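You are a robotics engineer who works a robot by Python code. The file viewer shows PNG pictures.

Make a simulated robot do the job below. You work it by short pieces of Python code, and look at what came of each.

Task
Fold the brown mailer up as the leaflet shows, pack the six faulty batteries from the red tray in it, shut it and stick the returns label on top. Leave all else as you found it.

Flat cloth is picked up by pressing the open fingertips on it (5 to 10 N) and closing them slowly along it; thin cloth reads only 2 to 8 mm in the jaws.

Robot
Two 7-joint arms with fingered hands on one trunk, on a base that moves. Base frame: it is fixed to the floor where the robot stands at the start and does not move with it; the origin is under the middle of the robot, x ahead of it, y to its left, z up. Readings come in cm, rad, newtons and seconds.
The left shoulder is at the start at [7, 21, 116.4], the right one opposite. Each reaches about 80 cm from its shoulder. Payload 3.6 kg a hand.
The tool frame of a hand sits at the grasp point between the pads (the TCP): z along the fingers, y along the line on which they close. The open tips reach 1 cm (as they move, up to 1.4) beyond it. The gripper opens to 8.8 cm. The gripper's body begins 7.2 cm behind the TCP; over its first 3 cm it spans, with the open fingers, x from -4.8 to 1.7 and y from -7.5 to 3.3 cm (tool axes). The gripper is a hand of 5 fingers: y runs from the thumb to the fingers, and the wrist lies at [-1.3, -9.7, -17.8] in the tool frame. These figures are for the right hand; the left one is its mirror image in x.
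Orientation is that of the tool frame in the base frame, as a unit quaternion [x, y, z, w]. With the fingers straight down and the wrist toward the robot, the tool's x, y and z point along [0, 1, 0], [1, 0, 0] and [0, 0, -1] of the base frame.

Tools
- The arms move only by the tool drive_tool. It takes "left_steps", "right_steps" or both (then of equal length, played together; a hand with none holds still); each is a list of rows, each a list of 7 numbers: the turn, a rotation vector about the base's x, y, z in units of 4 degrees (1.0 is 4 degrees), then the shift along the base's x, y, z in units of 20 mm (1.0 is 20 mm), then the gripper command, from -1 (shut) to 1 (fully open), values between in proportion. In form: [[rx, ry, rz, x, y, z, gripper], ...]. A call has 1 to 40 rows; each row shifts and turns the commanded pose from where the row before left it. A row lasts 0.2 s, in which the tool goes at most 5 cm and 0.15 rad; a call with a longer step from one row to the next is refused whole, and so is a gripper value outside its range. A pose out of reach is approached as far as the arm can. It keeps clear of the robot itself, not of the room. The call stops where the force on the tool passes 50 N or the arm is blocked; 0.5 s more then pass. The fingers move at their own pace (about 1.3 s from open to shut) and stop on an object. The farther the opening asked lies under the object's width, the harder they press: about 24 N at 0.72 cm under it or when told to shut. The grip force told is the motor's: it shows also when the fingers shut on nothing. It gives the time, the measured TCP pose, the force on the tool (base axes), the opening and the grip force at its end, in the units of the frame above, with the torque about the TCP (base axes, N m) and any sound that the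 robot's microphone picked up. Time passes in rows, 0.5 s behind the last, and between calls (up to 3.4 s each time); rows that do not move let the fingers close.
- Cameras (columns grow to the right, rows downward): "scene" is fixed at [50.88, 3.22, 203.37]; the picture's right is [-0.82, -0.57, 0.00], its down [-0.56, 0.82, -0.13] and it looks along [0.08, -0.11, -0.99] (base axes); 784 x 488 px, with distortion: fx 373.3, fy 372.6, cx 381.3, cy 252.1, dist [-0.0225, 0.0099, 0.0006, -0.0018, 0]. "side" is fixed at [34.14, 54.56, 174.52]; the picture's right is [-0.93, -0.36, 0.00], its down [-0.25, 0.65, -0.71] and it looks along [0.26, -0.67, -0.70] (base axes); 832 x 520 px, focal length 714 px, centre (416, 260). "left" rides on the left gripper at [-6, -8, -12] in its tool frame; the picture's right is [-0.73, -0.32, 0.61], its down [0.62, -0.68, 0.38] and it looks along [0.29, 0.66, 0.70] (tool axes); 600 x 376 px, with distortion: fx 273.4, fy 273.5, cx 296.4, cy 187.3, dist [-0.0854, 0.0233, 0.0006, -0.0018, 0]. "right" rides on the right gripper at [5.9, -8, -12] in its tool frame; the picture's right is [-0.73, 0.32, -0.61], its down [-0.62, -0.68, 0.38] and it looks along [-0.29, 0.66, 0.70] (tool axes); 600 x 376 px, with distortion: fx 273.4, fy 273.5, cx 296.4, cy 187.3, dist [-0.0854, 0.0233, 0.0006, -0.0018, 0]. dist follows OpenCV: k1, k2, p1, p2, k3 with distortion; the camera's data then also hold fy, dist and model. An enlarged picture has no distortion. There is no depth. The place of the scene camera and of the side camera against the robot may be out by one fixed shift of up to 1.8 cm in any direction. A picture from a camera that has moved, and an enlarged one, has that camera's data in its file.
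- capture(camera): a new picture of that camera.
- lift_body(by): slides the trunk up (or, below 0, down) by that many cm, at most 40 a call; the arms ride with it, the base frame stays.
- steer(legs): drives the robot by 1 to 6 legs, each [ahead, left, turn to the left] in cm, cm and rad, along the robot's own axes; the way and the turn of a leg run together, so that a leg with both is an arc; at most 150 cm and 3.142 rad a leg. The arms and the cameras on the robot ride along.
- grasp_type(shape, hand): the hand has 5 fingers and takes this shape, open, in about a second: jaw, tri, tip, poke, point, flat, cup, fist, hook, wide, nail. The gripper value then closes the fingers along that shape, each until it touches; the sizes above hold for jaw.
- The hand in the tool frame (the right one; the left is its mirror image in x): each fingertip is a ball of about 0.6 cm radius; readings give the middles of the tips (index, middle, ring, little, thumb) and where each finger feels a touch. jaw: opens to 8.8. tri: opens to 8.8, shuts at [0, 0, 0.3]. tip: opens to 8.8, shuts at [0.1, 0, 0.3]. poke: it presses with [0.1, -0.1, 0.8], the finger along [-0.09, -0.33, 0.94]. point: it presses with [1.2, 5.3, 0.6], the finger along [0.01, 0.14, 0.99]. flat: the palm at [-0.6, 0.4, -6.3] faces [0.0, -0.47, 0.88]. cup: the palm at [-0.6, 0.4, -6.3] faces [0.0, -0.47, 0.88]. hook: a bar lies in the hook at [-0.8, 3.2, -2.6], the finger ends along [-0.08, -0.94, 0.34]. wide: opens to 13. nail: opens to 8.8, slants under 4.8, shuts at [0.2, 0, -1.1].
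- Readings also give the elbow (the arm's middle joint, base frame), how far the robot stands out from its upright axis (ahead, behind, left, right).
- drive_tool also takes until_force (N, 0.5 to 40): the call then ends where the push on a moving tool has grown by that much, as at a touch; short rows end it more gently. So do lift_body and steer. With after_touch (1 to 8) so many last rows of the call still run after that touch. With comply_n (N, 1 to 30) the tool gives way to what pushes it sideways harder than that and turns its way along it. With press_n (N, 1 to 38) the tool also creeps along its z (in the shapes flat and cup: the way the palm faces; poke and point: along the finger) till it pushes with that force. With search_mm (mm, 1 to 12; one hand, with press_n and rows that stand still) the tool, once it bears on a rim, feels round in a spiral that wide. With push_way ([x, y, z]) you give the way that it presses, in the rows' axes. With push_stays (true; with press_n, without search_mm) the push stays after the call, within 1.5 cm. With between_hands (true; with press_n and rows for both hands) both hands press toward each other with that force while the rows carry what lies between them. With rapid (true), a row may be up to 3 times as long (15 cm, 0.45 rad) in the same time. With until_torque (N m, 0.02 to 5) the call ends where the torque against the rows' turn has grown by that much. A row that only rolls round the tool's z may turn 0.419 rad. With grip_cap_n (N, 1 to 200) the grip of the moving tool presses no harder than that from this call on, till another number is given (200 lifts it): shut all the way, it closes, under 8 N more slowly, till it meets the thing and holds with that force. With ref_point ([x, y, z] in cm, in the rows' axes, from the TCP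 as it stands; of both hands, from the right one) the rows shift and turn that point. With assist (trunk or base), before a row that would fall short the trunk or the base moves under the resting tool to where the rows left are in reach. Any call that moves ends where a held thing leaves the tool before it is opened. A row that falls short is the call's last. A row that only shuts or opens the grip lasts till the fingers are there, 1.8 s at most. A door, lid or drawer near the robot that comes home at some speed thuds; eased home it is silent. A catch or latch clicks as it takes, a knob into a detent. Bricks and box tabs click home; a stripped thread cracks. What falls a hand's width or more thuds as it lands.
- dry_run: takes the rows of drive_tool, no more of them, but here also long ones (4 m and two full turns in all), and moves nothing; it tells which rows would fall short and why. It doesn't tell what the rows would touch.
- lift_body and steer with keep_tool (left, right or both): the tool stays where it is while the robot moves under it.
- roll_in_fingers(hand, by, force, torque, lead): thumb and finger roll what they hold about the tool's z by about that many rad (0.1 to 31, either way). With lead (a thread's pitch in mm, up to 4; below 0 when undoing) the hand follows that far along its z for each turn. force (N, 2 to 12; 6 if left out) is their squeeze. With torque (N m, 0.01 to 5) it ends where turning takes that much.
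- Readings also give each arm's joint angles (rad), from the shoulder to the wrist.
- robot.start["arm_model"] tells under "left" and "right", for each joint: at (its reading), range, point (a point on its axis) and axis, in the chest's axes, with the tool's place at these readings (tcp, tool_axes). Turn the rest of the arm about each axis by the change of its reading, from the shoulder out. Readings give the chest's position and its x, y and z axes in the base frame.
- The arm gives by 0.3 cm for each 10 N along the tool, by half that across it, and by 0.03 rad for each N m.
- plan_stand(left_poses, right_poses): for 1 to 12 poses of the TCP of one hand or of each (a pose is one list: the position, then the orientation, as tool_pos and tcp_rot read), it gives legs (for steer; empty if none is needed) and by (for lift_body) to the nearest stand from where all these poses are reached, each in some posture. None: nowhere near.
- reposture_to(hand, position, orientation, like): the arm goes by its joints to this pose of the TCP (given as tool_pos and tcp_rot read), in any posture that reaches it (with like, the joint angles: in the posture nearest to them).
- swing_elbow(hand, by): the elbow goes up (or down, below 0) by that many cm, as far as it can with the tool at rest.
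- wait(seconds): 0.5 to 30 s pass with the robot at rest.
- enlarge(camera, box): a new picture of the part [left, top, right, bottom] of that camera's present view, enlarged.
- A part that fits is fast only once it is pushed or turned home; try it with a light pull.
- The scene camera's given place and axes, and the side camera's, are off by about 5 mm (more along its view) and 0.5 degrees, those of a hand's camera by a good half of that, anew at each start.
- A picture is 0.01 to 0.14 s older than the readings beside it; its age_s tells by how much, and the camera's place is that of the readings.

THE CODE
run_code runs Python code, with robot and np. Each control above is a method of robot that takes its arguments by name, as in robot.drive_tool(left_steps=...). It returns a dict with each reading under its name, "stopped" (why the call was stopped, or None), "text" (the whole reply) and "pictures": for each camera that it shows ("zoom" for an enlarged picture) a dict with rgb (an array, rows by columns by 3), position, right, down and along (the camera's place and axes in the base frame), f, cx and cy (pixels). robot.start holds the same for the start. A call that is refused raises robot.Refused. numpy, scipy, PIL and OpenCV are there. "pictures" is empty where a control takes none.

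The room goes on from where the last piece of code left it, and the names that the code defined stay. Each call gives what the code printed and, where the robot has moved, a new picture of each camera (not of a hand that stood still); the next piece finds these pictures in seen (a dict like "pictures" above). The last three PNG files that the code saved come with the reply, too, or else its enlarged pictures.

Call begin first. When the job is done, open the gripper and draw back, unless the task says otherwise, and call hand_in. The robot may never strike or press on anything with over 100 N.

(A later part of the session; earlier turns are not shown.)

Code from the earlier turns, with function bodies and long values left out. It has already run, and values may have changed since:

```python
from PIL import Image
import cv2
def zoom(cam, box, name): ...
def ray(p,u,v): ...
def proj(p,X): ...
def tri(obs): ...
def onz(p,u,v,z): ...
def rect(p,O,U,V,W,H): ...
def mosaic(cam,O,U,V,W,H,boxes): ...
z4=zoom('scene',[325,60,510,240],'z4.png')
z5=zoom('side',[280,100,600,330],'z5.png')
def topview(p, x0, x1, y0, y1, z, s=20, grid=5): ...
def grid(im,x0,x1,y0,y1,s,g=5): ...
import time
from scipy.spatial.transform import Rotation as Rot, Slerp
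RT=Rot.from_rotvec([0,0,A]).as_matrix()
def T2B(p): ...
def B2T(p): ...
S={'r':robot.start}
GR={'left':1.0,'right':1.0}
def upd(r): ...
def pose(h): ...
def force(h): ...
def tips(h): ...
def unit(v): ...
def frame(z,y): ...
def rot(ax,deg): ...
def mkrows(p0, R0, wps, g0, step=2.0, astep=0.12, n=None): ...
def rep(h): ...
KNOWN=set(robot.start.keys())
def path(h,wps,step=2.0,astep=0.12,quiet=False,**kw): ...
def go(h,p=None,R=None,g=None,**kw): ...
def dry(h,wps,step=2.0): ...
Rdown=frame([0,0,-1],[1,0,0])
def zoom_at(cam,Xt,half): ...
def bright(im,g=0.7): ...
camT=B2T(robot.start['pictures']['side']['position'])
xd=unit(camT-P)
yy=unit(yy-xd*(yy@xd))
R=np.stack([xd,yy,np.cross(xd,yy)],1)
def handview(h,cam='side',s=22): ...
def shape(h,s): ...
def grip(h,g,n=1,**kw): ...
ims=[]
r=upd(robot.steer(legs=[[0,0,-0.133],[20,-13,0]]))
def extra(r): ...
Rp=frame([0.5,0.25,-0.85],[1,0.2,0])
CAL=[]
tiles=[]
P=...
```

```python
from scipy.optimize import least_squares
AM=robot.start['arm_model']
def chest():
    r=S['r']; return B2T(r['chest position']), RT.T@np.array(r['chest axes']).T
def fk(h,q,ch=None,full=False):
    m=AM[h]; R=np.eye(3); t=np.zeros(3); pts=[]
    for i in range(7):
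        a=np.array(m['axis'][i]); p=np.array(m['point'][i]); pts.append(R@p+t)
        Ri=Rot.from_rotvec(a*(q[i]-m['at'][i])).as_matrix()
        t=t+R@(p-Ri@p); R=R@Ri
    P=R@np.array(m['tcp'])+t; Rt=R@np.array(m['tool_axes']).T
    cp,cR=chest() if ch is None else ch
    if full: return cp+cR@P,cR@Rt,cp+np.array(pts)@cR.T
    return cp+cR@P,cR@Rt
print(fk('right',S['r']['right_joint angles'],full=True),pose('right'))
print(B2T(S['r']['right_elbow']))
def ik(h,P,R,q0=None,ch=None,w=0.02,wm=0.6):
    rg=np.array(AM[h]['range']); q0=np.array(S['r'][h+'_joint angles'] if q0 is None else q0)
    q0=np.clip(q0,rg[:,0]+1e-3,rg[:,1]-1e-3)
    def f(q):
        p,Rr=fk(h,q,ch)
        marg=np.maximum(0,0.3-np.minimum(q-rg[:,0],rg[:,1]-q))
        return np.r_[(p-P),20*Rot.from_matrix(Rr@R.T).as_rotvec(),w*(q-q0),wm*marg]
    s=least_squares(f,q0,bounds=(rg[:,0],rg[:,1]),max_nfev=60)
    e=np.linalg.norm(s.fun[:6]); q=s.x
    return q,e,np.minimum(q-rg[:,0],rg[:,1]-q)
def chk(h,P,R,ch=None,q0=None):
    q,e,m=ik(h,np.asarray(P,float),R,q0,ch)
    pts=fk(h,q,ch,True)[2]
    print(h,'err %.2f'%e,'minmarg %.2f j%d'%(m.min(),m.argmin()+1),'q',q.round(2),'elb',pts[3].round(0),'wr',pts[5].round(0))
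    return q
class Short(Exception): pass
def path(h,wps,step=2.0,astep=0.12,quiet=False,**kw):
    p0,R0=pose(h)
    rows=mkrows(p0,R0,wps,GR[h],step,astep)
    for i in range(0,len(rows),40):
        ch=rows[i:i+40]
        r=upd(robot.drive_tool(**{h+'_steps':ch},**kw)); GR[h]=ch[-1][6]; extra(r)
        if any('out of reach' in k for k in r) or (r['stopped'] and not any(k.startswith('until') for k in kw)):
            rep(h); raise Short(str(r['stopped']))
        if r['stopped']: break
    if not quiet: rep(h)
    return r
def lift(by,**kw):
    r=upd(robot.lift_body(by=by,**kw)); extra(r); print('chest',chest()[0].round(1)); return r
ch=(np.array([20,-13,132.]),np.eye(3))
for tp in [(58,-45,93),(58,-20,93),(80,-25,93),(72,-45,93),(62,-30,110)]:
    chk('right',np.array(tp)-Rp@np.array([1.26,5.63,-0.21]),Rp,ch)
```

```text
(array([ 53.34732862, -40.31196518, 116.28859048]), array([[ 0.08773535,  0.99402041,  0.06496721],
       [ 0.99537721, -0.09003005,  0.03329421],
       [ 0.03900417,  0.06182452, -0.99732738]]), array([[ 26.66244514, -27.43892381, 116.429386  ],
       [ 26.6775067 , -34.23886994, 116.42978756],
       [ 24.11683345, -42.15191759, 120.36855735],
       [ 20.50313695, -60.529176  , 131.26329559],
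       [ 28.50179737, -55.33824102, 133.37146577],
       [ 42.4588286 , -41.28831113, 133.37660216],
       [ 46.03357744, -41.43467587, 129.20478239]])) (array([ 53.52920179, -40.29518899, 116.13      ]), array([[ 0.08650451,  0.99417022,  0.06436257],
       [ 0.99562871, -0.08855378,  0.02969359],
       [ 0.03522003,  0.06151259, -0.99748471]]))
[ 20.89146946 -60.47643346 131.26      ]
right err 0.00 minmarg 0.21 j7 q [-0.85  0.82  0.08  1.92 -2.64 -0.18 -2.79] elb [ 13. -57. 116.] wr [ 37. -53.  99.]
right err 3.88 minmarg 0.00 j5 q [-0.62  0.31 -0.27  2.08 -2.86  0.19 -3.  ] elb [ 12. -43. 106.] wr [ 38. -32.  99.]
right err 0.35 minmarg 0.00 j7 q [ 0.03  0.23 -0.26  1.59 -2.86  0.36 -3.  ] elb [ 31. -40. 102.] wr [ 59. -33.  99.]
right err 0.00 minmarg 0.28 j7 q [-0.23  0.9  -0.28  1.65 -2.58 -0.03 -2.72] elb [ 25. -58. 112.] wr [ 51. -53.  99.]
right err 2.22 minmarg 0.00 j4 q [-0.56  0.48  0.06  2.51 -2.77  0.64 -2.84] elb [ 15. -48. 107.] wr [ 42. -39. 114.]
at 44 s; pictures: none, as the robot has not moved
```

```python
go('right',[54,-36,118],Rdown)
lift(10)
Rp=frame([0.15,0.0,-1],[1,0,0])
TP={'point':np.array([1.26,5.63,-0.21])}
CAL=[]
def calshot(t):
    zs=[zoom_at(c,t,9) for c in ('scene','side')]
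    CAL.append((t,zs))
for tp in [(62,-40,93),(62,-22,93),(80,-22,93),(74,-45,93),(66,-30,110)]:
    P=np.array(tp)-Rp@TP['point']
    go('right',P,Rp,step=3)
    calshot(tips('right')[0])
def caltiles():
    tiles=[]
    for t,zs in CAL:
        row=[]
        for z in zs:
            im=bright(z['rgb']).copy(); q=proj(z,T2B(t)); c=np.round(q).astype(int)
            crop=cv2.getRectSubPix(im,(181,181),(float(q[0]),float(q[1]))); crop=cv2.resize(crop,None,fx=2,fy=2,interpolation=cv2.INTER_CUBIC)
            for k in range(1,362,20): crop[k,::5]=(0,255,255); crop[::5,k]=(0,255,255)
            cv2.circle(crop,(181,181),int(2*z['f']*0.6/((T2B(t)-z['position'])@z['along'])),(255,0,0),1); row.append(crop)
        tiles.append(np.vstack(row))
    Image.fromarray(np.hstack(tiles)).save('c.png')
caltiles()
```

```text
right p [ 54.1  -36.12 118.08] z [ 0.  0. -1.] y [ 1. -0.  0.] F [-0.4  1.   0.3] gap 0.0 gf 0.1 q [ 0.33  2.24  0.34  2.43 -1.17  1.08 -2.15]
chest [ 19.9 -13.3 126.4]
   right hand out of reach, approached as far as the arm can : row 2 (row 2: joint 4 at its end (1 is at the shoulder); short by 2.4 cm and 0.017 rad)
right p [ 54.23 -36.72 125.1 ] z [ 0.01 -0.   -1.  ] y [1.   0.   0.01] F [0.5 1.2 0.6] gap 0.0 gf 0.0 q [ 0.33  2.21  0.26  2.51 -1.29  1.01 -2.09]
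Traceback (most recent call last):
  File "code14", line 12, in <module>
    go('right',P,Rp,step=3)
    ~~^^^^^^^^^^^^^^^^^^^^^
  File "code9", line 50, in go
    def go(h,p=None,R=None,g=None,**kw): return path(h,[(p,R,g)],**kw)
                                                ~~~~^^^^^^^^^^^^^^^^^^
  File "code13", line 41, in path
    rep(h); raise Short(str(r['stopped']))
            ^^^^^^^^^^^^^^^^^^^^^^^^^^^^^^
Short: None
at 48 s; pictures: scene, right, left, side
```

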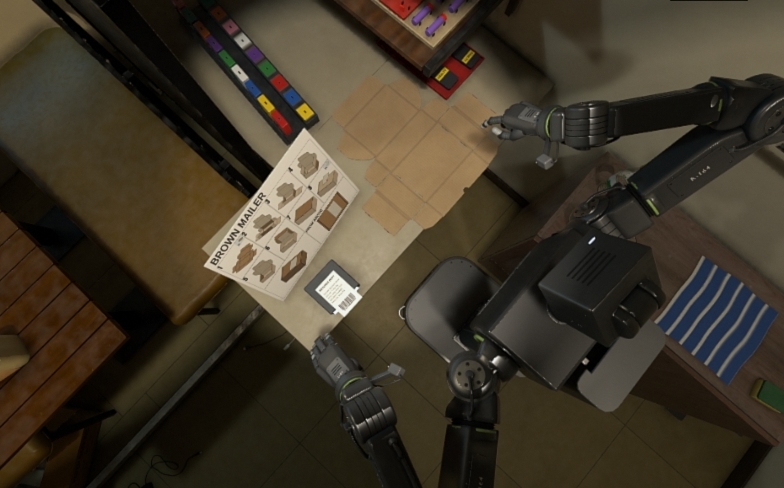

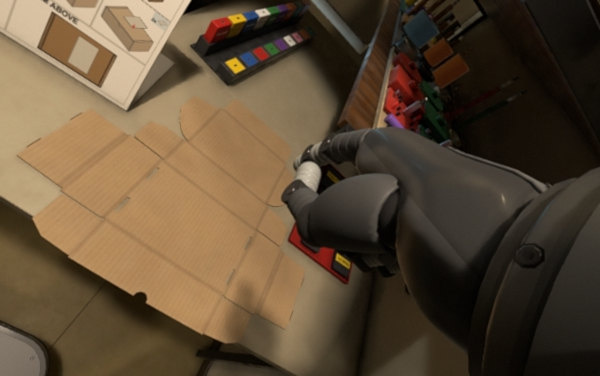

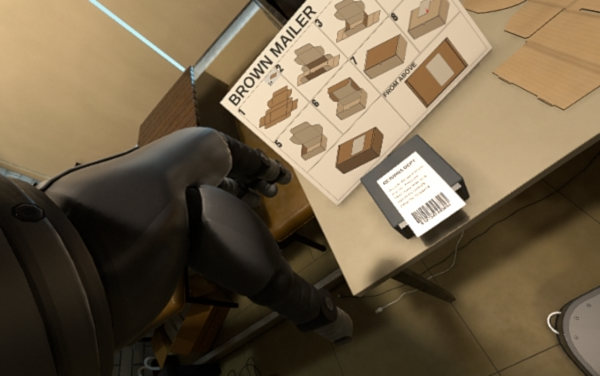

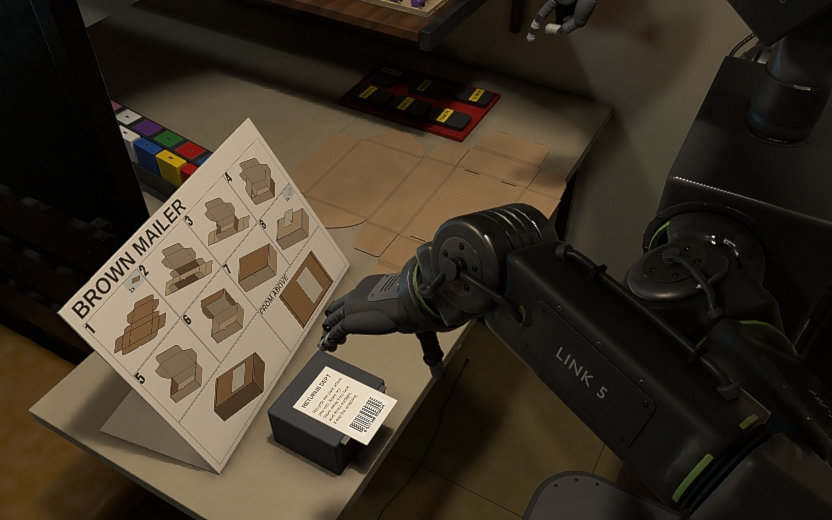

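```python
go('left',[50,34,108],Rdown)
go('right',[63,-34,116],Rdown)
go('right',[62,-34,102],Rdown)
CAL=[]
for tp in [(62,-40,93),(62,-22,93),(80,-22,93),(74,-45,93),(70,-30,108)]:
    P=np.array(tp)-Rp@TP['point']
    go('right',P,Rp,step=3)
    calshot(tips('right')[0])
def caltiles():
    tiles=[]
    for t,zs in CAL:
        row=[]
        for z in zs:
            im=bright(z['rgb']).copy(); q=proj(z,T2B(t)); c=np.round(q).astype(int)
            crop=cv2.getRectSubPix(im,(181,181),(float(q[0]),float(q[1]))); crop=cv2.resize(crop,None,fx=2,fy=2,interpolation=cv2.INTER_CUBIC)
            for k in range(1,362,20): crop[k,::5]=(0,255,255); crop[::5,k]=(0,255,255)
            cv2.circle(crop,(181,181),int(2*z['f']*0.6/((T2B(t)-z['position'])@z['along'])),(255,0,0),1); row.append(crop)
        tiles.append(np.vstack(row))
    Image.fromarray(np.hstack(tiles)).save('c.png')
caltiles()
```

```text
left p [ 50.11  33.97 108.11] z [ 0.  0. -1.] y [ 1. -0.  0.] F [-0.2  0.4  0.5] gap 8.79 gf 0.1 q [ 1.1   2.22 -1.36  2.27  1.62 -0.62  0.09]
right p [ 63.1  -34.06 115.61] z [-0.  0. -1.] y [ 1.  0. -0.] F [-0.5 -0.2 -1. ] gap 0.0 gf 0.1 q [-0.33  2.33  0.42  2.39 -1.79  0.82 -1.71]
right p [ 62.06 -33.97 102.17] z [ 0.01 -0.   -1.  ] y [ 1.   -0.    0.01] F [-0.2  1.  -0.4] gap 0.0 gf 0.1 q [-0.83  2.3   0.44  2.44 -2.5   0.92 -1.24]
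   right hand out of reach, approached as far as the arm can : row 3 (row 3: joint 1, 4, 5 at its end (1 is at the shoulder); short by 1.0 cm and 0.017 rad)
right p [ 59.14 -38.06  96.98] z [ 0.08  0.   -1.  ] y [1.   0.   0.08] F [-0.4 -0.2  0. ] gap 0.0 gf 0.0 q [-1.16  1.91  0.54  2.48 -2.87  1.03 -1.42]
Traceback (most recent call last):
  File "code15", line 8, in <module>
    go('right',P,Rp,step=3)
    ~~^^^^^^^^^^^^^^^^^^^^^
  File "code9", line 50, in go
    def go(h,p=None,R=None,g=None,**kw): return path(h,[(p,R,g)],**kw)
                                                ~~~~^^^^^^^^^^^^^^^^^^
  File "code13", line 41, in path
    rep(h); raise Short(str(r['stopped']))
            ^^^^^^^^^^^^^^^^^^^^^^^^^^^^^^
Short: None
at 56 s; pictures: scene, right, left, side
```

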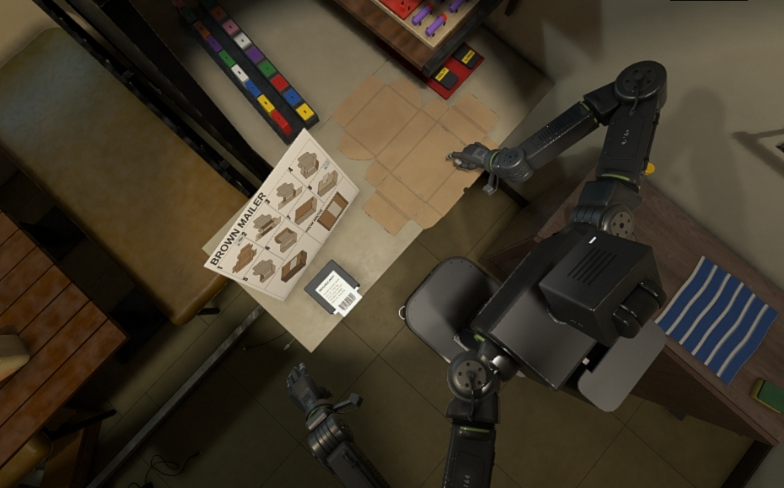

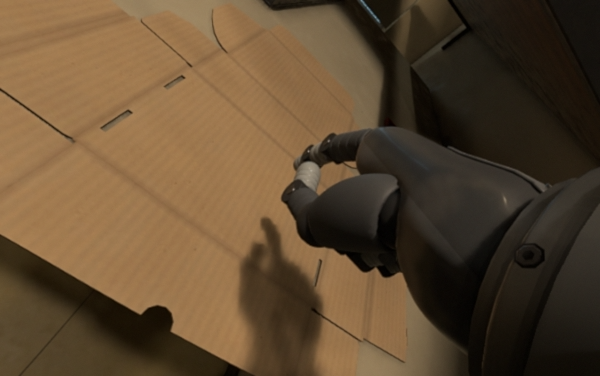

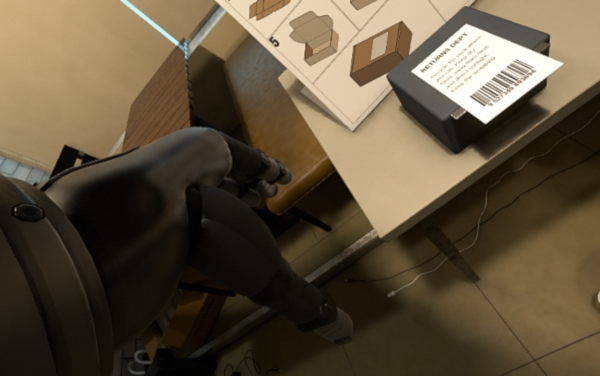

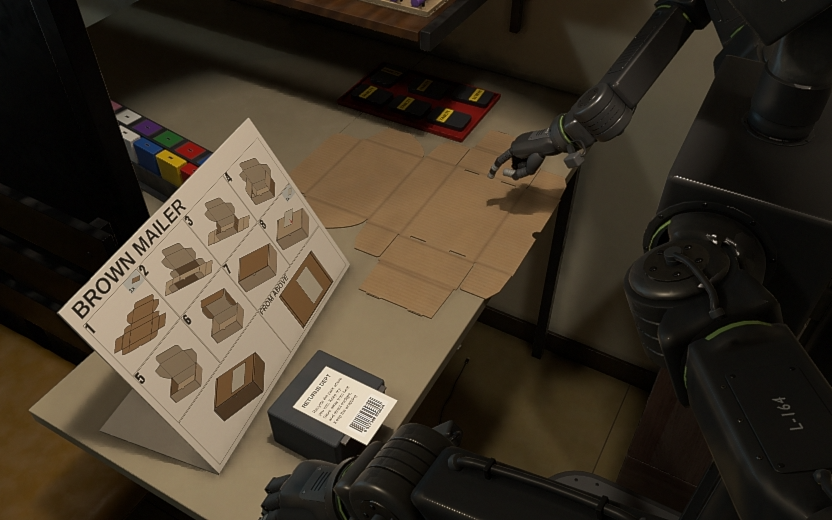

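```python
go('right',[64,-36,104],Rdown)
r=upd(robot.steer(legs=[[-10,0,0]])); extra(r); print(chest()[0], r['robot x, y, heading'])
rng=np.random.default_rng(0)
def iks(h,P,R,ch=None,n=14,show=4):
    rg=np.array(AM[h]['range']); mid=rg.mean(1); half=(rg[:,1]-rg[:,0])/2
    cp,cR=chest() if ch is None else ch
    sg=1 if h=='left' else -1
    out=[]
    for k in range(n):
        q0=mid+half*rng.uniform(-0.7,0.7,7)
        def f(q):
            p,Rr,pts=fk(h,q,(cp,cR),True)
            el=cR.T@(pts[3]-cp)
            return np.r_[(p-P),20*Rot.from_matrix(Rr@R.T).as_rotvec(),0.25*((q-mid)/half)**3,0.03*max(0,33-sg*el[1])]
        s=least_squares(f,q0,bounds=(rg[:,0],rg[:,1]),max_nfev=60)
        if np.linalg.norm(s.fun[:6])<0.3 and not any(np.abs(s.x-o[1]).max()<0.4 for o in out): out.append((s.cost,s.x))
    out.sort(key=lambda o:o[0])
    for c,q in out[:show]:
        pts=fk(h,q,(cp,cR),True)[2]
        print(h,'c %.4f'%c,'marg %.2f'%np.minimum(q-rg[:,0],rg[:,1]-q).min(),q.round(2),'elb',pts[3].round(0),'wr',pts[5].round(0))
    return [o[1] for o in out]
t0=time.time()
iks('right',np.array([62,-36,100]),Rdown)
iks('right',np.array([62,-36,100]),frame([0.7,0.3,-0.6],[1,0.3,1]))
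iks('left',np.array([66,-30,100]),frame([0,0,-1],[0.3,-1,0]))
iks('left',np.array([66,-20,100]),Rdown)
print(time.time()-t0)
```

```text
right p [ 63.94 -35.9  103.96] z [-0.  0. -1.] y [ 1.  0. -0.] F [-0.1 -0.2  0.5] gap 0.0 gf 0.1 q [-0.82  2.16  0.51  2.38 -2.35  0.91 -1.5 ]
[ 10.18124208 -13.16449808 126.55      ] [8.44, -14.77, -0.127]
right c 0.0105 marg 0.34 [ 1.45  1.06 -1.71  2.03  0.79 -1.07  1.21] elb [ 34. -60. 124.] wr [ 52. -37. 118.]
right c 0.0219 marg 0.37 [ 1.53  1.05 -1.81  2.03 -2.34  1.04 -1.9 ] elb [ 35. -59. 125.] wr [ 52. -37. 118.]
right c 0.0371 marg 0.12 [-1.03  2.35  0.56  2.03  0.79 -0.71  1.66] elb [ 38. -55. 136.] wr [ 52. -37. 118.]
right c 0.0020 marg 0.50 [-0.15  0.76 -0.19  2.02 -0.07 -0.12  0.83] elb [ 17. -55. 104.] wr [ 44. -44. 103.]
right c 0.0021 marg 0.50 [-0.16  0.7  -0.14  2.02  0.38 -0.13  0.35] elb [ 16. -54. 103.] wr [ 44. -44. 103.]
right c 0.0022 marg 0.50 [-0.17  0.61 -0.07  2.02  0.84 -0.18 -0.18] elb [ 16. -52. 101.] wr [ 44. -44. 103.]
right c 0.0049 marg 0.50 [ 0.29  1.18 -0.89  2.02  1.96  0.51 -0.87] elb [ 23. -62. 114.] wr [ 44. -44. 103.]
left c 0.1423 marg 0.33 [ 1.38 -0.07 -1.55  0.95  1.6  -0.86 -0.34] elb [ 47.   3. 121.] wr [ 64. -20. 118.]
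left c 0.1626 marg 0.20 [ 1.4  -0.07 -1.59  0.95 -1.51  0.85  2.8 ] elb [ 47.   3. 121.] wr [ 64. -20. 118.]
left c 0.0818 marg 0.12 [ 1.49  0.12 -1.75  1.47  0.85 -1.29  1.52] elb [ 48.   9. 124.] wr [ 56. -19. 118.]
left c 0.0899 marg 0.15 [ 1.52  0.11 -1.79  1.47 -2.26  1.26 -1.59] elb [ 48.   8. 125.] wr [ 56. -19. 118.]
2.350451946258545
at 59 s; pictures: scene, right, left, side
```

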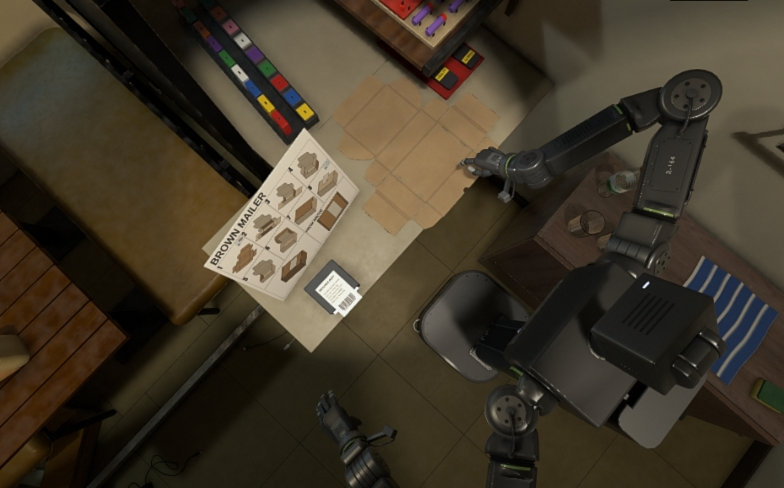

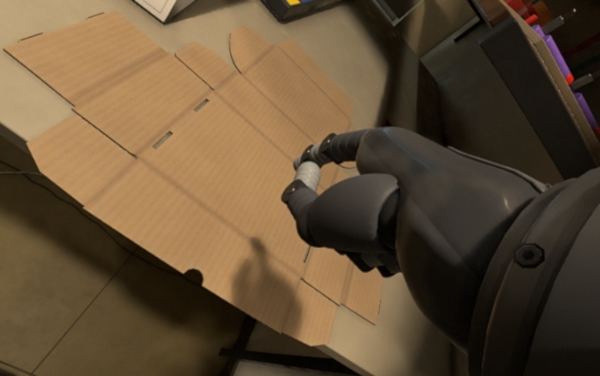

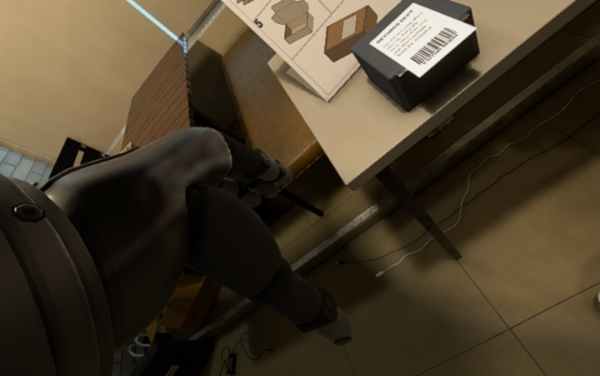

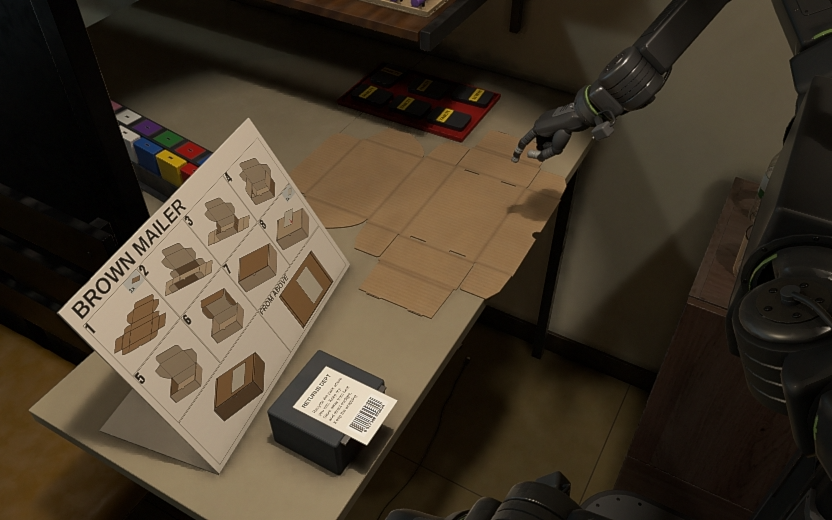

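```python
go('right',[58,-32,110],Rdown)
r=upd(robot.steer(legs=[[3,2,0],[0,0,-0.30]])); extra(r); print(chest()[0], r['robot x, y, heading'])
rep('right');rep('left')
qs=iks('right',np.array([58,-38,106]),frame([0.3,0.1,-1],[1,0.2,0]))
ql=iks('left',np.array([66,-30,95]),frame([0,0,-1],[0.3,-1,0]))
ql=iks('left',np.array([60,-5,108]),frame([0,0,-1],[0.7,-0.7,0]))
```

```text
right p [ 57.9  -32.19 109.93] z [-0. -0. -1.] y [ 1.  0. -0.] F [ 0.8 -0.9 -0.1] gap 0.0 gf 0.1 q [-0.74  2.35  0.63  2.25 -2.03  0.88 -1.58]
[ 13.09386825 -11.2444437  126.49      ] [10.95, -12.9, -0.429]
right p [ 53.33 -43.4  109.88] z [-0.  0. -1.] y [ 0.96 -0.29 -0.  ] F [-0.2  0.7  0. ] gap 0.0 gf 0.2 q [-0.74  2.35  0.63  2.25 -2.04  0.88 -1.58]
left p [ 55.75  25.01 108.1 ] z [ 0.    0.01 -1.  ] y [ 0.96 -0.29  0.  ] F [-0.3  1.  -0.2] gap 8.79 gf 0.0 q [ 1.11  2.22 -1.37  2.27  1.61 -0.62  0.09]
right c 0.0072 marg 0.32 [ 1.18  1.04 -1.35  2.19  0.68 -0.85  0.91] elb [ 22. -62. 120.] wr [ 44. -43. 120.]
right c 0.0655 marg 0.06 [-1.09  2.26  0.76  2.19 -2.77  0.56 -1.51] elb [ 26. -60. 134.] wr [ 44. -43. 120.]
left c 0.0080 marg 0.62 [ 1.25  0.38 -1.54  1.41  1.24 -0.8   0.08] elb [ 55.   7. 117.] wr [ 64. -20. 113.]
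left c 0.0426 marg 0.00 [ 1.39  0.37 -1.75  1.41 -1.79  0.67 -3.  ] elb [ 56.   7. 121.] wr [ 64. -20. 113.]
left c 0.0664 marg 0.00 [ 0.88  0.26 -0.95  1.41 -2.22  1.14  3.  ] elb [ 51.   5. 109.] wr [ 64. -20. 113.]
left c 0.1074 marg 0.00 [ 1.82  0.11 -2.47  1.41 -0.92  0.16  3.  ] elb [ 55.  -0. 132.] wr [ 64. -20. 113.]
left c 0.0194 marg 0.17 [ 1.56  1.27 -1.59  2.34  1.15 -1.03  0.7 ] elb [ 45.  31. 126.] wr [ 54.   3. 126.]
left c 0.0230 marg 0.17 [-0.65  2.14  0.47  2.34  1.14 -0.6   0.96] elb [ 45.  27. 139.] wr [ 54.   3. 126.]
left c 0.0310 marg 0.17 [-0.63  2.16  0.44  2.34 -2.01  0.57 -2.16] elb [ 45.  27. 140.] wr [ 54.   3. 126.]
at 63 s; pictures: scene, right, left, side
```

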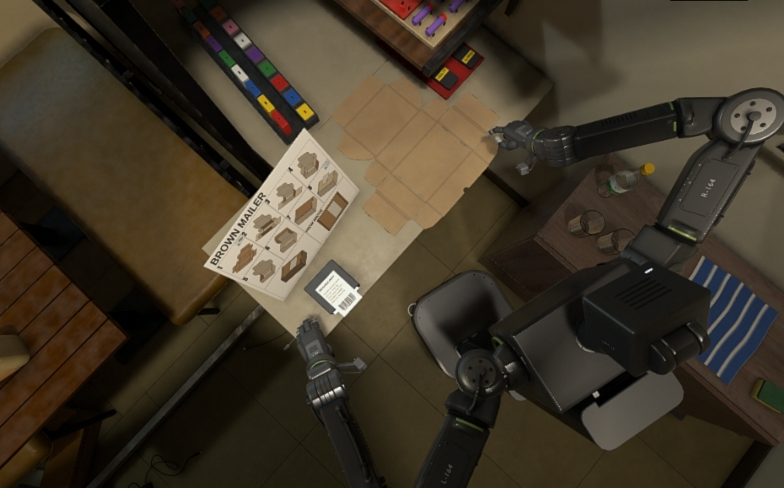

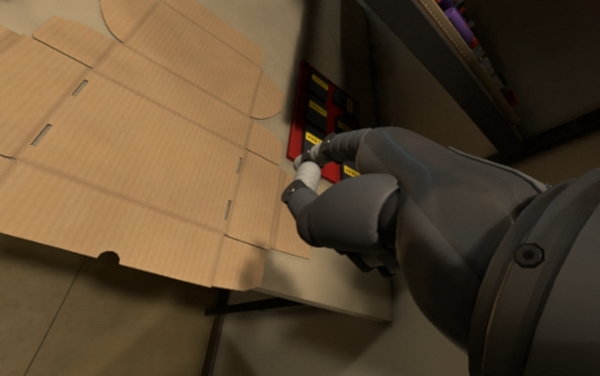

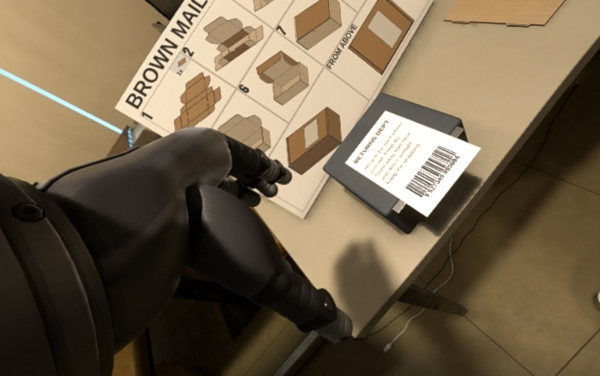

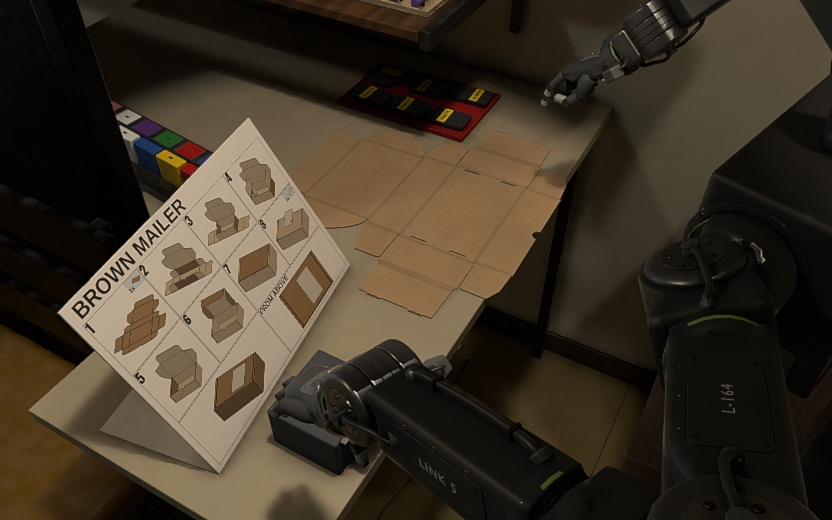

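```python
def preview(h,q,n=8):
    q0=np.array(S['r'][h+'_joint angles'])
    for s in np.linspace(0,1,n):
        p,R,pts=fk(h,q0+(q-q0)*s,None,True)
        print('  tcp',p.round(0),'wr',pts[5].round(0),'elb',pts[3].round(0))
def repost(h,P,R,q):
    r=upd(robot.reposture_to(hand=h,position=list(map(float,T2B(P))),orientation=list(map(float,Rot.from_matrix(RT@R).as_quat())),like=list(map(float,q)))); extra(r); rep(h); return r
Rr0=frame([0.7,0.0,-0.7],[1,0.0,1])
qs=iks('right',np.array([58,-40,110]),Rr0)
preview('right',qs[0])
Rl0=frame([0.3,-0.1,-1],[0.9,-0.4,0])
ql=iks('left',np.array([60,15,108]),Rl0)
preview('left',ql[0])
```

```text
right c 0.0149 marg 0.16 [ 0.27  0.8  -0.5   2.35 -0.   -0.84  0.84] elb [ 15. -56. 106.] wr [ 39. -41. 116.]
right c 0.0488 marg 0.02 [ 1.22  1.13 -1.62  2.35  2.84  0.94 -1.49] elb [ 20. -63. 121.] wr [ 39. -41. 116.]
right c 0.1185 marg 0.00 [ 0.06  0.09 -0.03  2.35 -2.8   0.98  3.  ] elb [ 17. -37.  96.] wr [ 39. -41. 116.]
  tcp [ 53. -43. 110.] wr [ 43. -42. 128.] elb [ 24. -58. 142.]
  tcp [ 51. -42. 111.] wr [ 41. -48. 128.] elb [ 17. -61. 139.]
  tcp [ 52. -42. 116.] wr [ 38. -52. 126.] elb [ 12. -63. 135.]
  tcp [ 53. -45. 120.] wr [ 35. -54. 124.] elb [  8. -64. 129.]
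  tcp [ 54. -49. 122.] wr [ 34. -53. 120.] elb [  7. -63. 123.]
  tcp [ 55. -52. 119.] wr [ 35. -51. 118.] elb [  8. -62. 116.]
  tcp [ 57. -49. 114.] wr [ 37. -47. 116.] elb [ 11. -59. 110.]
  tcp [ 58. -40. 110.] wr [ 39. -41. 116.] elb [ 15. -56. 106.]
left c 0.0238 marg 0.08 [ 0.96  2.06 -1.34  2.43  0.67 -0.34  0.96] elb [ 25.  37. 134.] wr [ 47.  22. 122.]
left c 0.0331 marg 0.08 [-0.69  0.84  0.89  2.43  1.09 -1.06  0.11] elb [ 23.  33. 111.] wr [ 47.  22. 122.]
left c 0.0404 marg 0.08 [ 1.09  2.05 -1.43  2.43 -2.36  0.38 -2.32] elb [ 24.  37. 132.] wr [ 47.  22. 122.]
left c 0.0405 marg 0.08 [ 0.13  2.32 -0.88  2.43  2.34  0.4  -0.46] elb [ 32.  30. 146.] wr [ 47.  22. 122.]
  tcp [ 56.  25. 108.] wr [ 47.  29. 126.] elb [ 19.  36. 134.]
  tcp [ 57.  24. 108.] wr [ 47.  28. 125.] elb [ 20.  36. 134.]
  tcp [ 57.  24. 108.] wr [ 47.  27. 125.] elb [ 21.  36. 134.]
  tcp [ 58.  22. 108.] wr [ 47.  26. 124.] elb [ 22.  36. 134.]
  tcp [ 59.  21. 108.] wr [ 47.  25. 124.] elb [ 23.  37. 134.]
  tcp [ 60.  19. 108.] wr [ 47.  24. 123.] elb [ 23.  37. 134.]
  tcp [ 60.  17. 108.] wr [ 47.  23. 123.] elb [ 24.  37. 134.]
  tcp [ 60.  15. 108.] wr [ 47.  22. 122.] elb [ 25.  37. 134.]
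at 63 s; pictures: none, as the robot has not moved
```

```python
repost('right',np.array([58,-40,110]),Rr0,qs[0])
Rp=frame([0.5,0.0,-0.85],[1,0,0.5])
CAL=[]
for tp in [(62,-40,93),(62,-22,93),(80,-22,93),(74,-45,93),(70,-30,108)]:
    P=np.array(tp)-Rp@TP['point']
    go('right',P,Rp,step=3)
    print(B2T(S['r']['right_elbow']).round(0))
    calshot(tips('right')[0])
caltiles()
```

```text
right p [ 58.04 -40.12 110.  ] z [ 0.7   0.   -0.71] y [0.71 0.   0.7 ] F [-1.  -0.6  0.4] gap 0.0 gf 0.0 q [ 0.39  0.92 -0.65  2.35 -0.07 -0.85  1.03]
right p [ 57.31 -41.08  89.92] z [ 0.51 -0.01 -0.86] y [0.86 0.   0.51] F [0.2 0.7 0. ] gap 0.0 gf 0.1 q [ 0.18  0.79 -0.75  1.96 -0.25 -0.59  1.05]
[ 13. -55. 104.]
right p [ 57.07 -23.25  89.98] z [ 0.5  -0.   -0.86] y [ 0.86 -0.    0.5 ] F [0.2 0.3 0.3] gap 0.0 gf 0.1 q [ 0.17  0.36 -0.96  1.98 -0.53 -0.93  0.96]
[ 17. -44.  98.]
right p [ 75.43 -23.16  89.98] z [ 0.51  0.   -0.86] y [ 0.86 -0.    0.51] F [-0.2  0.6 -0.2] gap 0.0 gf 0.1 q [ 0.6   0.05 -0.91  1.24 -0.36 -0.66  0.95]
[ 32. -38. 102.]
right p [ 69.31 -46.38  89.98] z [ 0.51  0.01 -0.86] y [ 0.86 -0.    0.51] F [0.3 0.3 0.1] gap 0.0 gf 0.1 q [ 0.57  0.64 -0.88  1.46  0.08 -0.39  0.84]
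[ 23. -54. 106.]
right p [ 65.08 -31.21 104.94] z [ 0.5  -0.01 -0.86] y [0.86 0.   0.5 ] F [ 0.3  0.3 -0.6] gap 0.0 gf 0.0 q [ 0.68  0.53 -0.92  2.06  0.05 -1.14  0.86]
[ 28. -52. 106.]
Traceback (most recent call last):
  File "code19", line 10, in <module>
    caltiles()
    ^^^^^^^^
NameError: name 'caltiles' is not defined
at 76 s; pictures: scene, right, side, 101_zoom.png, 103_zoom.png, 104_zoom.png
```

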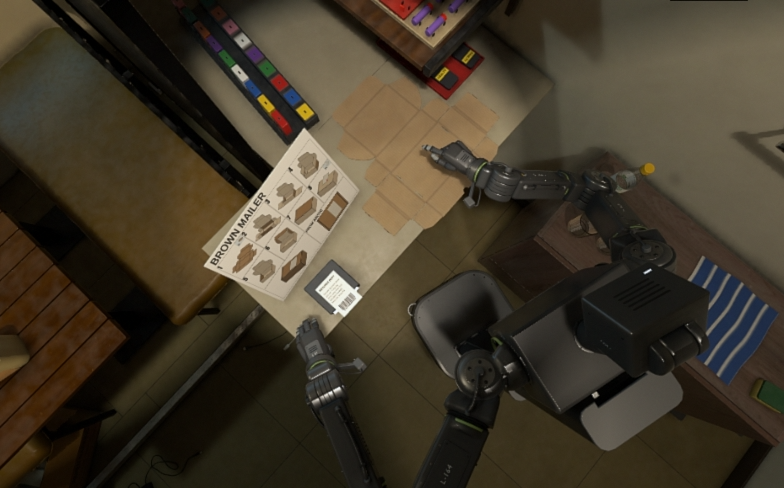

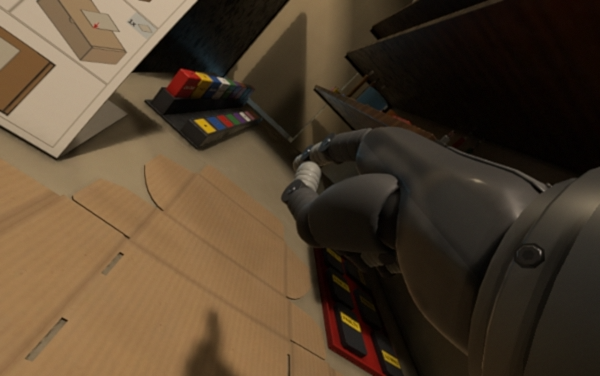

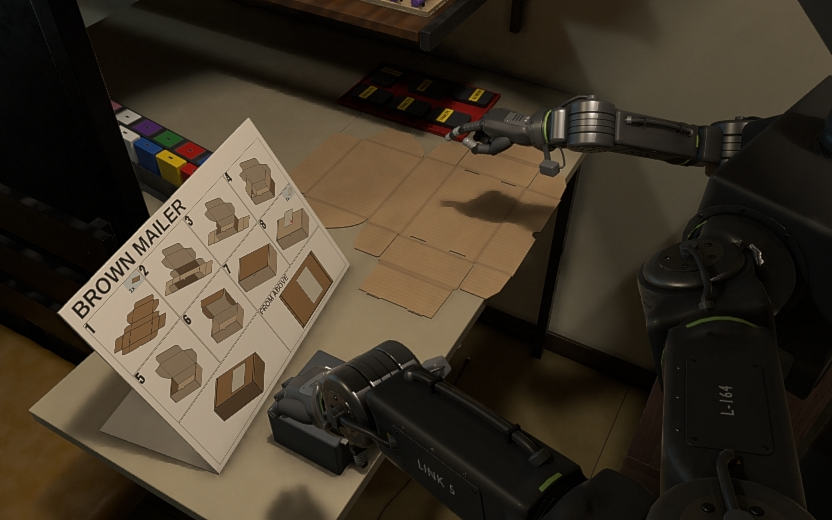

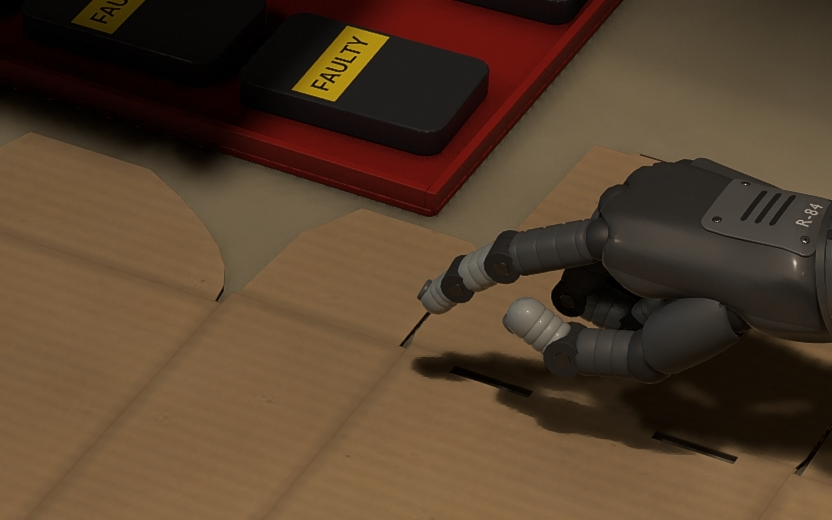

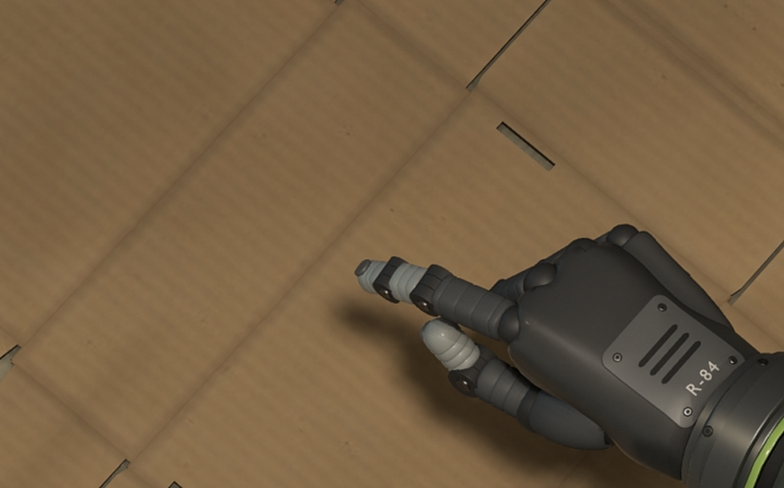

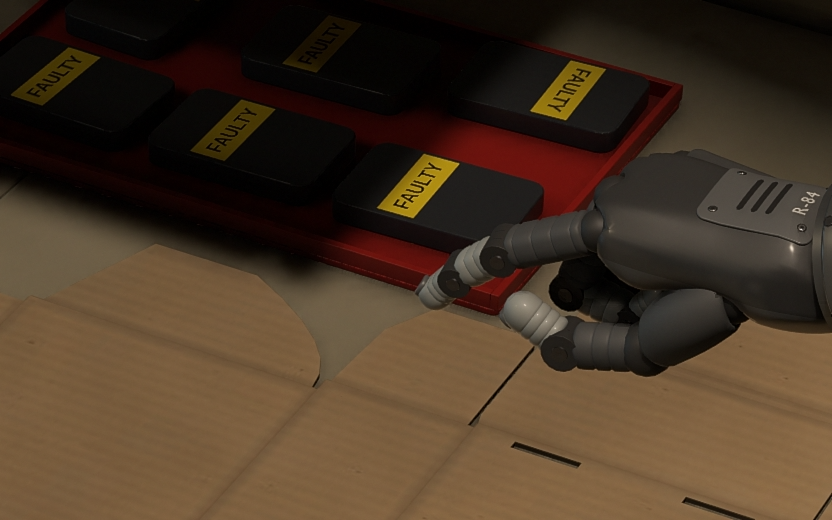

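```python
def caltiles():
    tiles=[]
    for t,zs in CAL:
        row=[]
        for z in zs:
            im=bright(z['rgb']).copy(); q=proj(z,T2B(t))
            crop=cv2.getRectSubPix(im,(121,121),(float(q[0]),float(q[1]))); crop=cv2.resize(crop,None,fx=3,fy=3,interpolation=cv2.INTER_CUBIC)
            for k in range(1,363,30): crop[k,::5]=(0,255,255); crop[::5,k]=(0,255,255)
            cv2.circle(crop,(181,181),int(3*z['f']*0.6/((T2B(t)-z['position'])@z['along'])),(255,0,0),1); row.append(crop)
        tiles.append(np.vstack(row))
    Image.fromarray(np.hstack(tiles)).save('c.png')
caltiles()
```

```text
at 76 s; pictures: c.png
```

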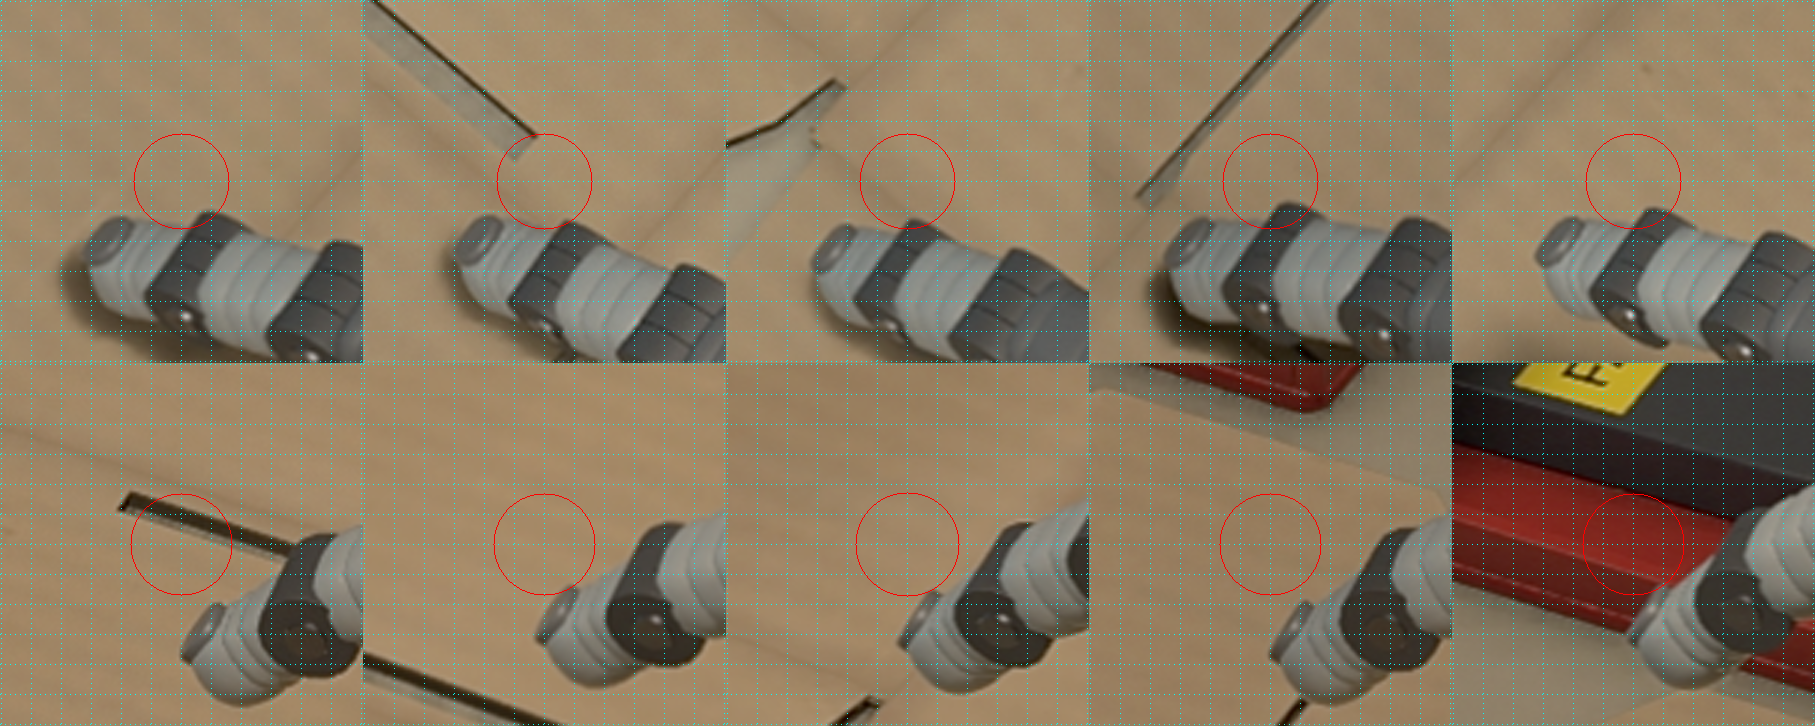

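```python
Rq=frame([0.0,0.0,-1],[1,0,0])
shape('right','poke')
print(S['r']['right_fingertips'])
Rq=frame([0.35,0.0,-1],[1,0,0])
H=[]
for tp in [(68,-38),(66,-66)]:
    go('right',[*tp,93],Rq,step=3)
    go('right',[*tp,90.2],Rq)
    r=go('right',[*tp,86.5],step=0.15,until_force=1.5)
    print(tips('right')[0], [ (k,v) for k,v in r.items() if 'touch' in k])
    H.append(tips('right')[0])
    r=upd(robot.wait(seconds=0.5)); print(force('right'),tips('right')[0])
    go('right',[*tp,93],Rq,quiet=True)
```

```text
[[0.21, 0.35, 0.37], [-0.72, -0.27, -3.51], [-2.08, -0.59, -4.29], [-3.33, -0.7, -4.49], [1.06, -0.07, -3.13]]
right p [ 67.99 -38.04  93.04] z [ 0.33  0.   -0.94] y [ 0.94 -0.    0.33] F [-0.2 -0.  -0.4] gap 0.0 gf 0.1 q [ 0.67  0.57 -0.95  1.67  0.24 -0.84  0.76]
right p [ 68.1  -37.96  90.23] z [ 0.33  0.   -0.94] y [0.94 0.   0.33] F [-0.   0.8  0. ] gap 0.0 gf 0.1 q [ 0.63  0.54 -0.96  1.6   0.2  -0.77  0.76]
STOPPED: stopped in row 10 (right hand): the force on the tool changed by as much as was asked; the commanded pose now lies on the row's line, as far along as the tool got
   right_touch : [[0.33, 0.26, 0.88], None, None, None, None]
   stopped in row 10 (right hand) : the force on the tool changed by as much as was asked; the commanded pose now lies on the row's line, as far along as the tool got
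right p [ 68.16 -37.93  89.07] z [ 0.33  0.   -0.94] y [0.94 0.   0.33] F [0.3 0.6 1.5] gap 0.0 gf 0.1 q [ 0.62  0.53 -0.96  1.57  0.18 -0.74  0.76]
[ 68.37445913 -37.66629789  88.74198755] [('right_touch', [[0.33, 0.26, 0.88], None, None, None, None])]
[ 0.88517242 -0.58861685 -0.7       ] [ 68.35463311 -37.66893023  88.74198755]
right p [ 65.78 -66.07  93.15] z [ 0.33  0.   -0.94] y [0.94 0.   0.33] F [-1.  -0.1 -0.6] gap 0.0 gf 0.0 q [ 0.9   0.91 -1.09  1.09  1.64 -0.38 -0.46]
right p [ 66.28 -65.95  90.12] z [ 0.32 -0.   -0.95] y [ 0.95 -0.    0.32] F [ 0.3  0.3 -0.3] gap 0.0 gf 0.0 q [ 0.86  0.83 -1.05  0.99  1.7  -0.36 -0.58]
STOPPED: stopped in row 13 (right hand): the force on the tool changed by as much as was asked; the commanded pose now lies on the row's line, as far along as the tool got
   stopped in row 13 (right hand) : the force on the tool changed by as much as was asked; the commanded pose now lies on the row's line, as far along as the tool got
right p [ 66.22 -66.02  88.77] z [ 0.32 -0.   -0.95] y [ 0.95 -0.    0.32] F [0.9 0.3 0.6] gap 0.0 gf 0.1 q [ 0.83  0.8  -1.01  0.94  1.73 -0.36 -0.66]
[ 66.27597272 -65.83046486  88.47272716] []
[0.07280666 0.21142183 0.        ] [ 66.27597272 -65.83046486  88.48272716]
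at 93 s; pictures: scene, right, side
```

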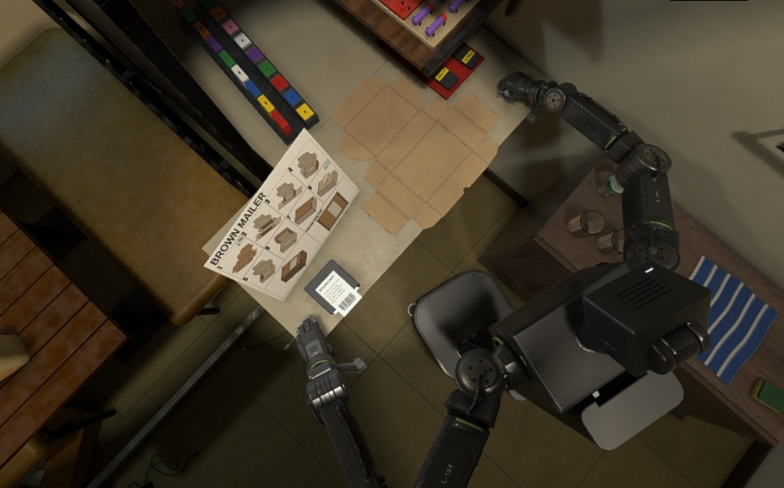

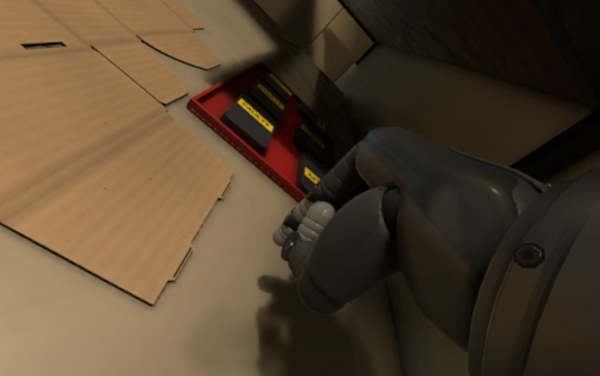

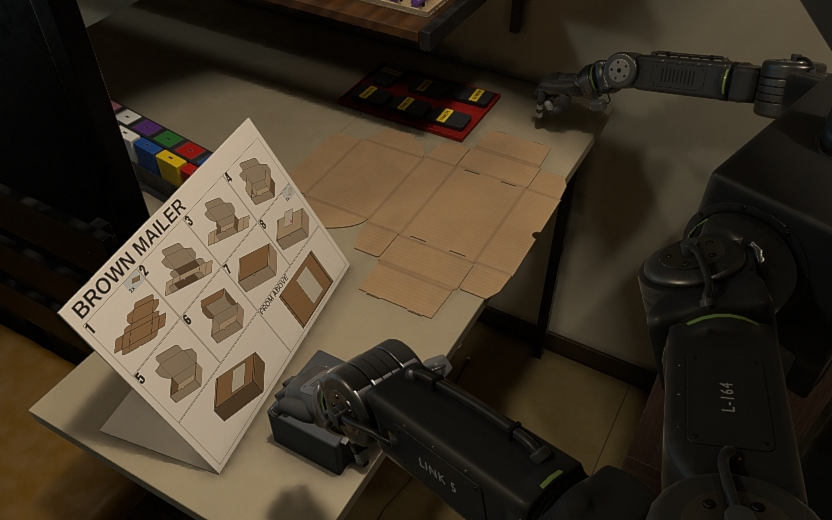

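```python
ZT=87.9; ZB=88.14
dd=[[(-46,87),(-39,85),(-45,91),(-54,91),(-44,89)],[(61,112),(53,93),(51,99),(62,111),(57,96)]]
pairs=[((464,189),(488,162)),((514,230),(571,189)),((343,322),(366,314)),((393,365),(456,347)),((329,476),(398,493)),((240,399),(232,428)),((611,156),(666,108))]
def corr(p,x):
    Rm=Rot.from_rotvec(x[3:6]).as_matrix(); q=dict(p)
    q['position']=p['position']+x[:3]
    for k in ('right','down','along'): q[k]=Rm@p[k]
    return q
def res(x):
    e=[]
    for i,(t,zs) in enumerate(CAL):
        for j in range(2):
            obs=proj(zs[j],T2B(t))+np.array(dd[j][i])/3
            e+=list((proj(corr(zs[j],x[6*j:6*j+6]),T2B(t))-obs)/26/0.08)
    for a,b in pairs:
        e+=list((onz(corr(z4,x[:6]),*a,ZB)-onz(corr(z5,x[6:]),*b,ZB))[:2]/0.12)
    e+=list((x[:3]-x[6:9])/0.7)+list((x[:3]+x[6:9])/2/1.3)+list(x[3:6]/0.009)+list(x[9:12]/0.009)
    return np.array(e)
s=least_squares(res,np.zeros(12)); print(s.x.round(4),s.fun.round(1))
CX={'scene':s.x[:6],'side':s.x[6:]}
def toT(p,cam):
    q=corr(p,CX[cam]) if cam in CX else dict(p)
    for k in ('position','right','down','along'): q[k]=B2T(q[k])
    return q
def Z(cam,Xt,half):
    return toT(zoom_at(cam,np.asarray(Xt,float),half),cam)
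def save(im,name): Image.fromarray(im).save(name)
def top(cam,x0,x1,y0,y1,z,s=20,g=5,name='t.png'):
    p=Z(cam,[(x0+x1)/2,(y0+y1)/2,z],np.hypot(x1-x0,y1-y0)/2*0.9)
    im=grid(bright(topview(p,x0,x1,y0,y1,z,s),0.75),x0,x1,y0,y1,s,g)
    if name: save(im,name)
    return im
go('right',[56,-52,100],Rq)
top('scene',50,110,-66,-4,ZB,s=22,name='t1.png');
```

```text
[ 2.645e-01 -6.115e-01  4.801e-01 -3.300e-03 -1.000e-04 -4.200e-03
  2.881e-01 -6.398e-01  1.314e-01 -4.200e-03 -2.800e-03  5.100e-03] [-0.5 -0.2 -0.  -0.9 -0.2 -0.1 -0.2  1.4  0.8  0.3  0.1  0.2  0.4  0.2
  0.1 -0.7  0.2 -0.2 -0.5  0.  -0.   0.7 -0.2  0.3 -0.   0.8 -0.2  1.4
 -1.5 -0.5  1.  -2.7  0.3 -0.5 -0.   0.   0.5  0.2 -0.5  0.2 -0.4 -0.
 -0.5 -0.5 -0.3  0.6]
right p [ 55.93 -52.   100.26] z [ 0.33  0.   -0.94] y [ 0.94 -0.    0.33] F [ 0.5 -0.2  1.1] gap 0.0 gf 0.1 q [ 0.64  1.25 -0.93  2.05  0.58 -0.63  0.8 ]
at 96 s; pictures: scene, right, side, t1.png
```

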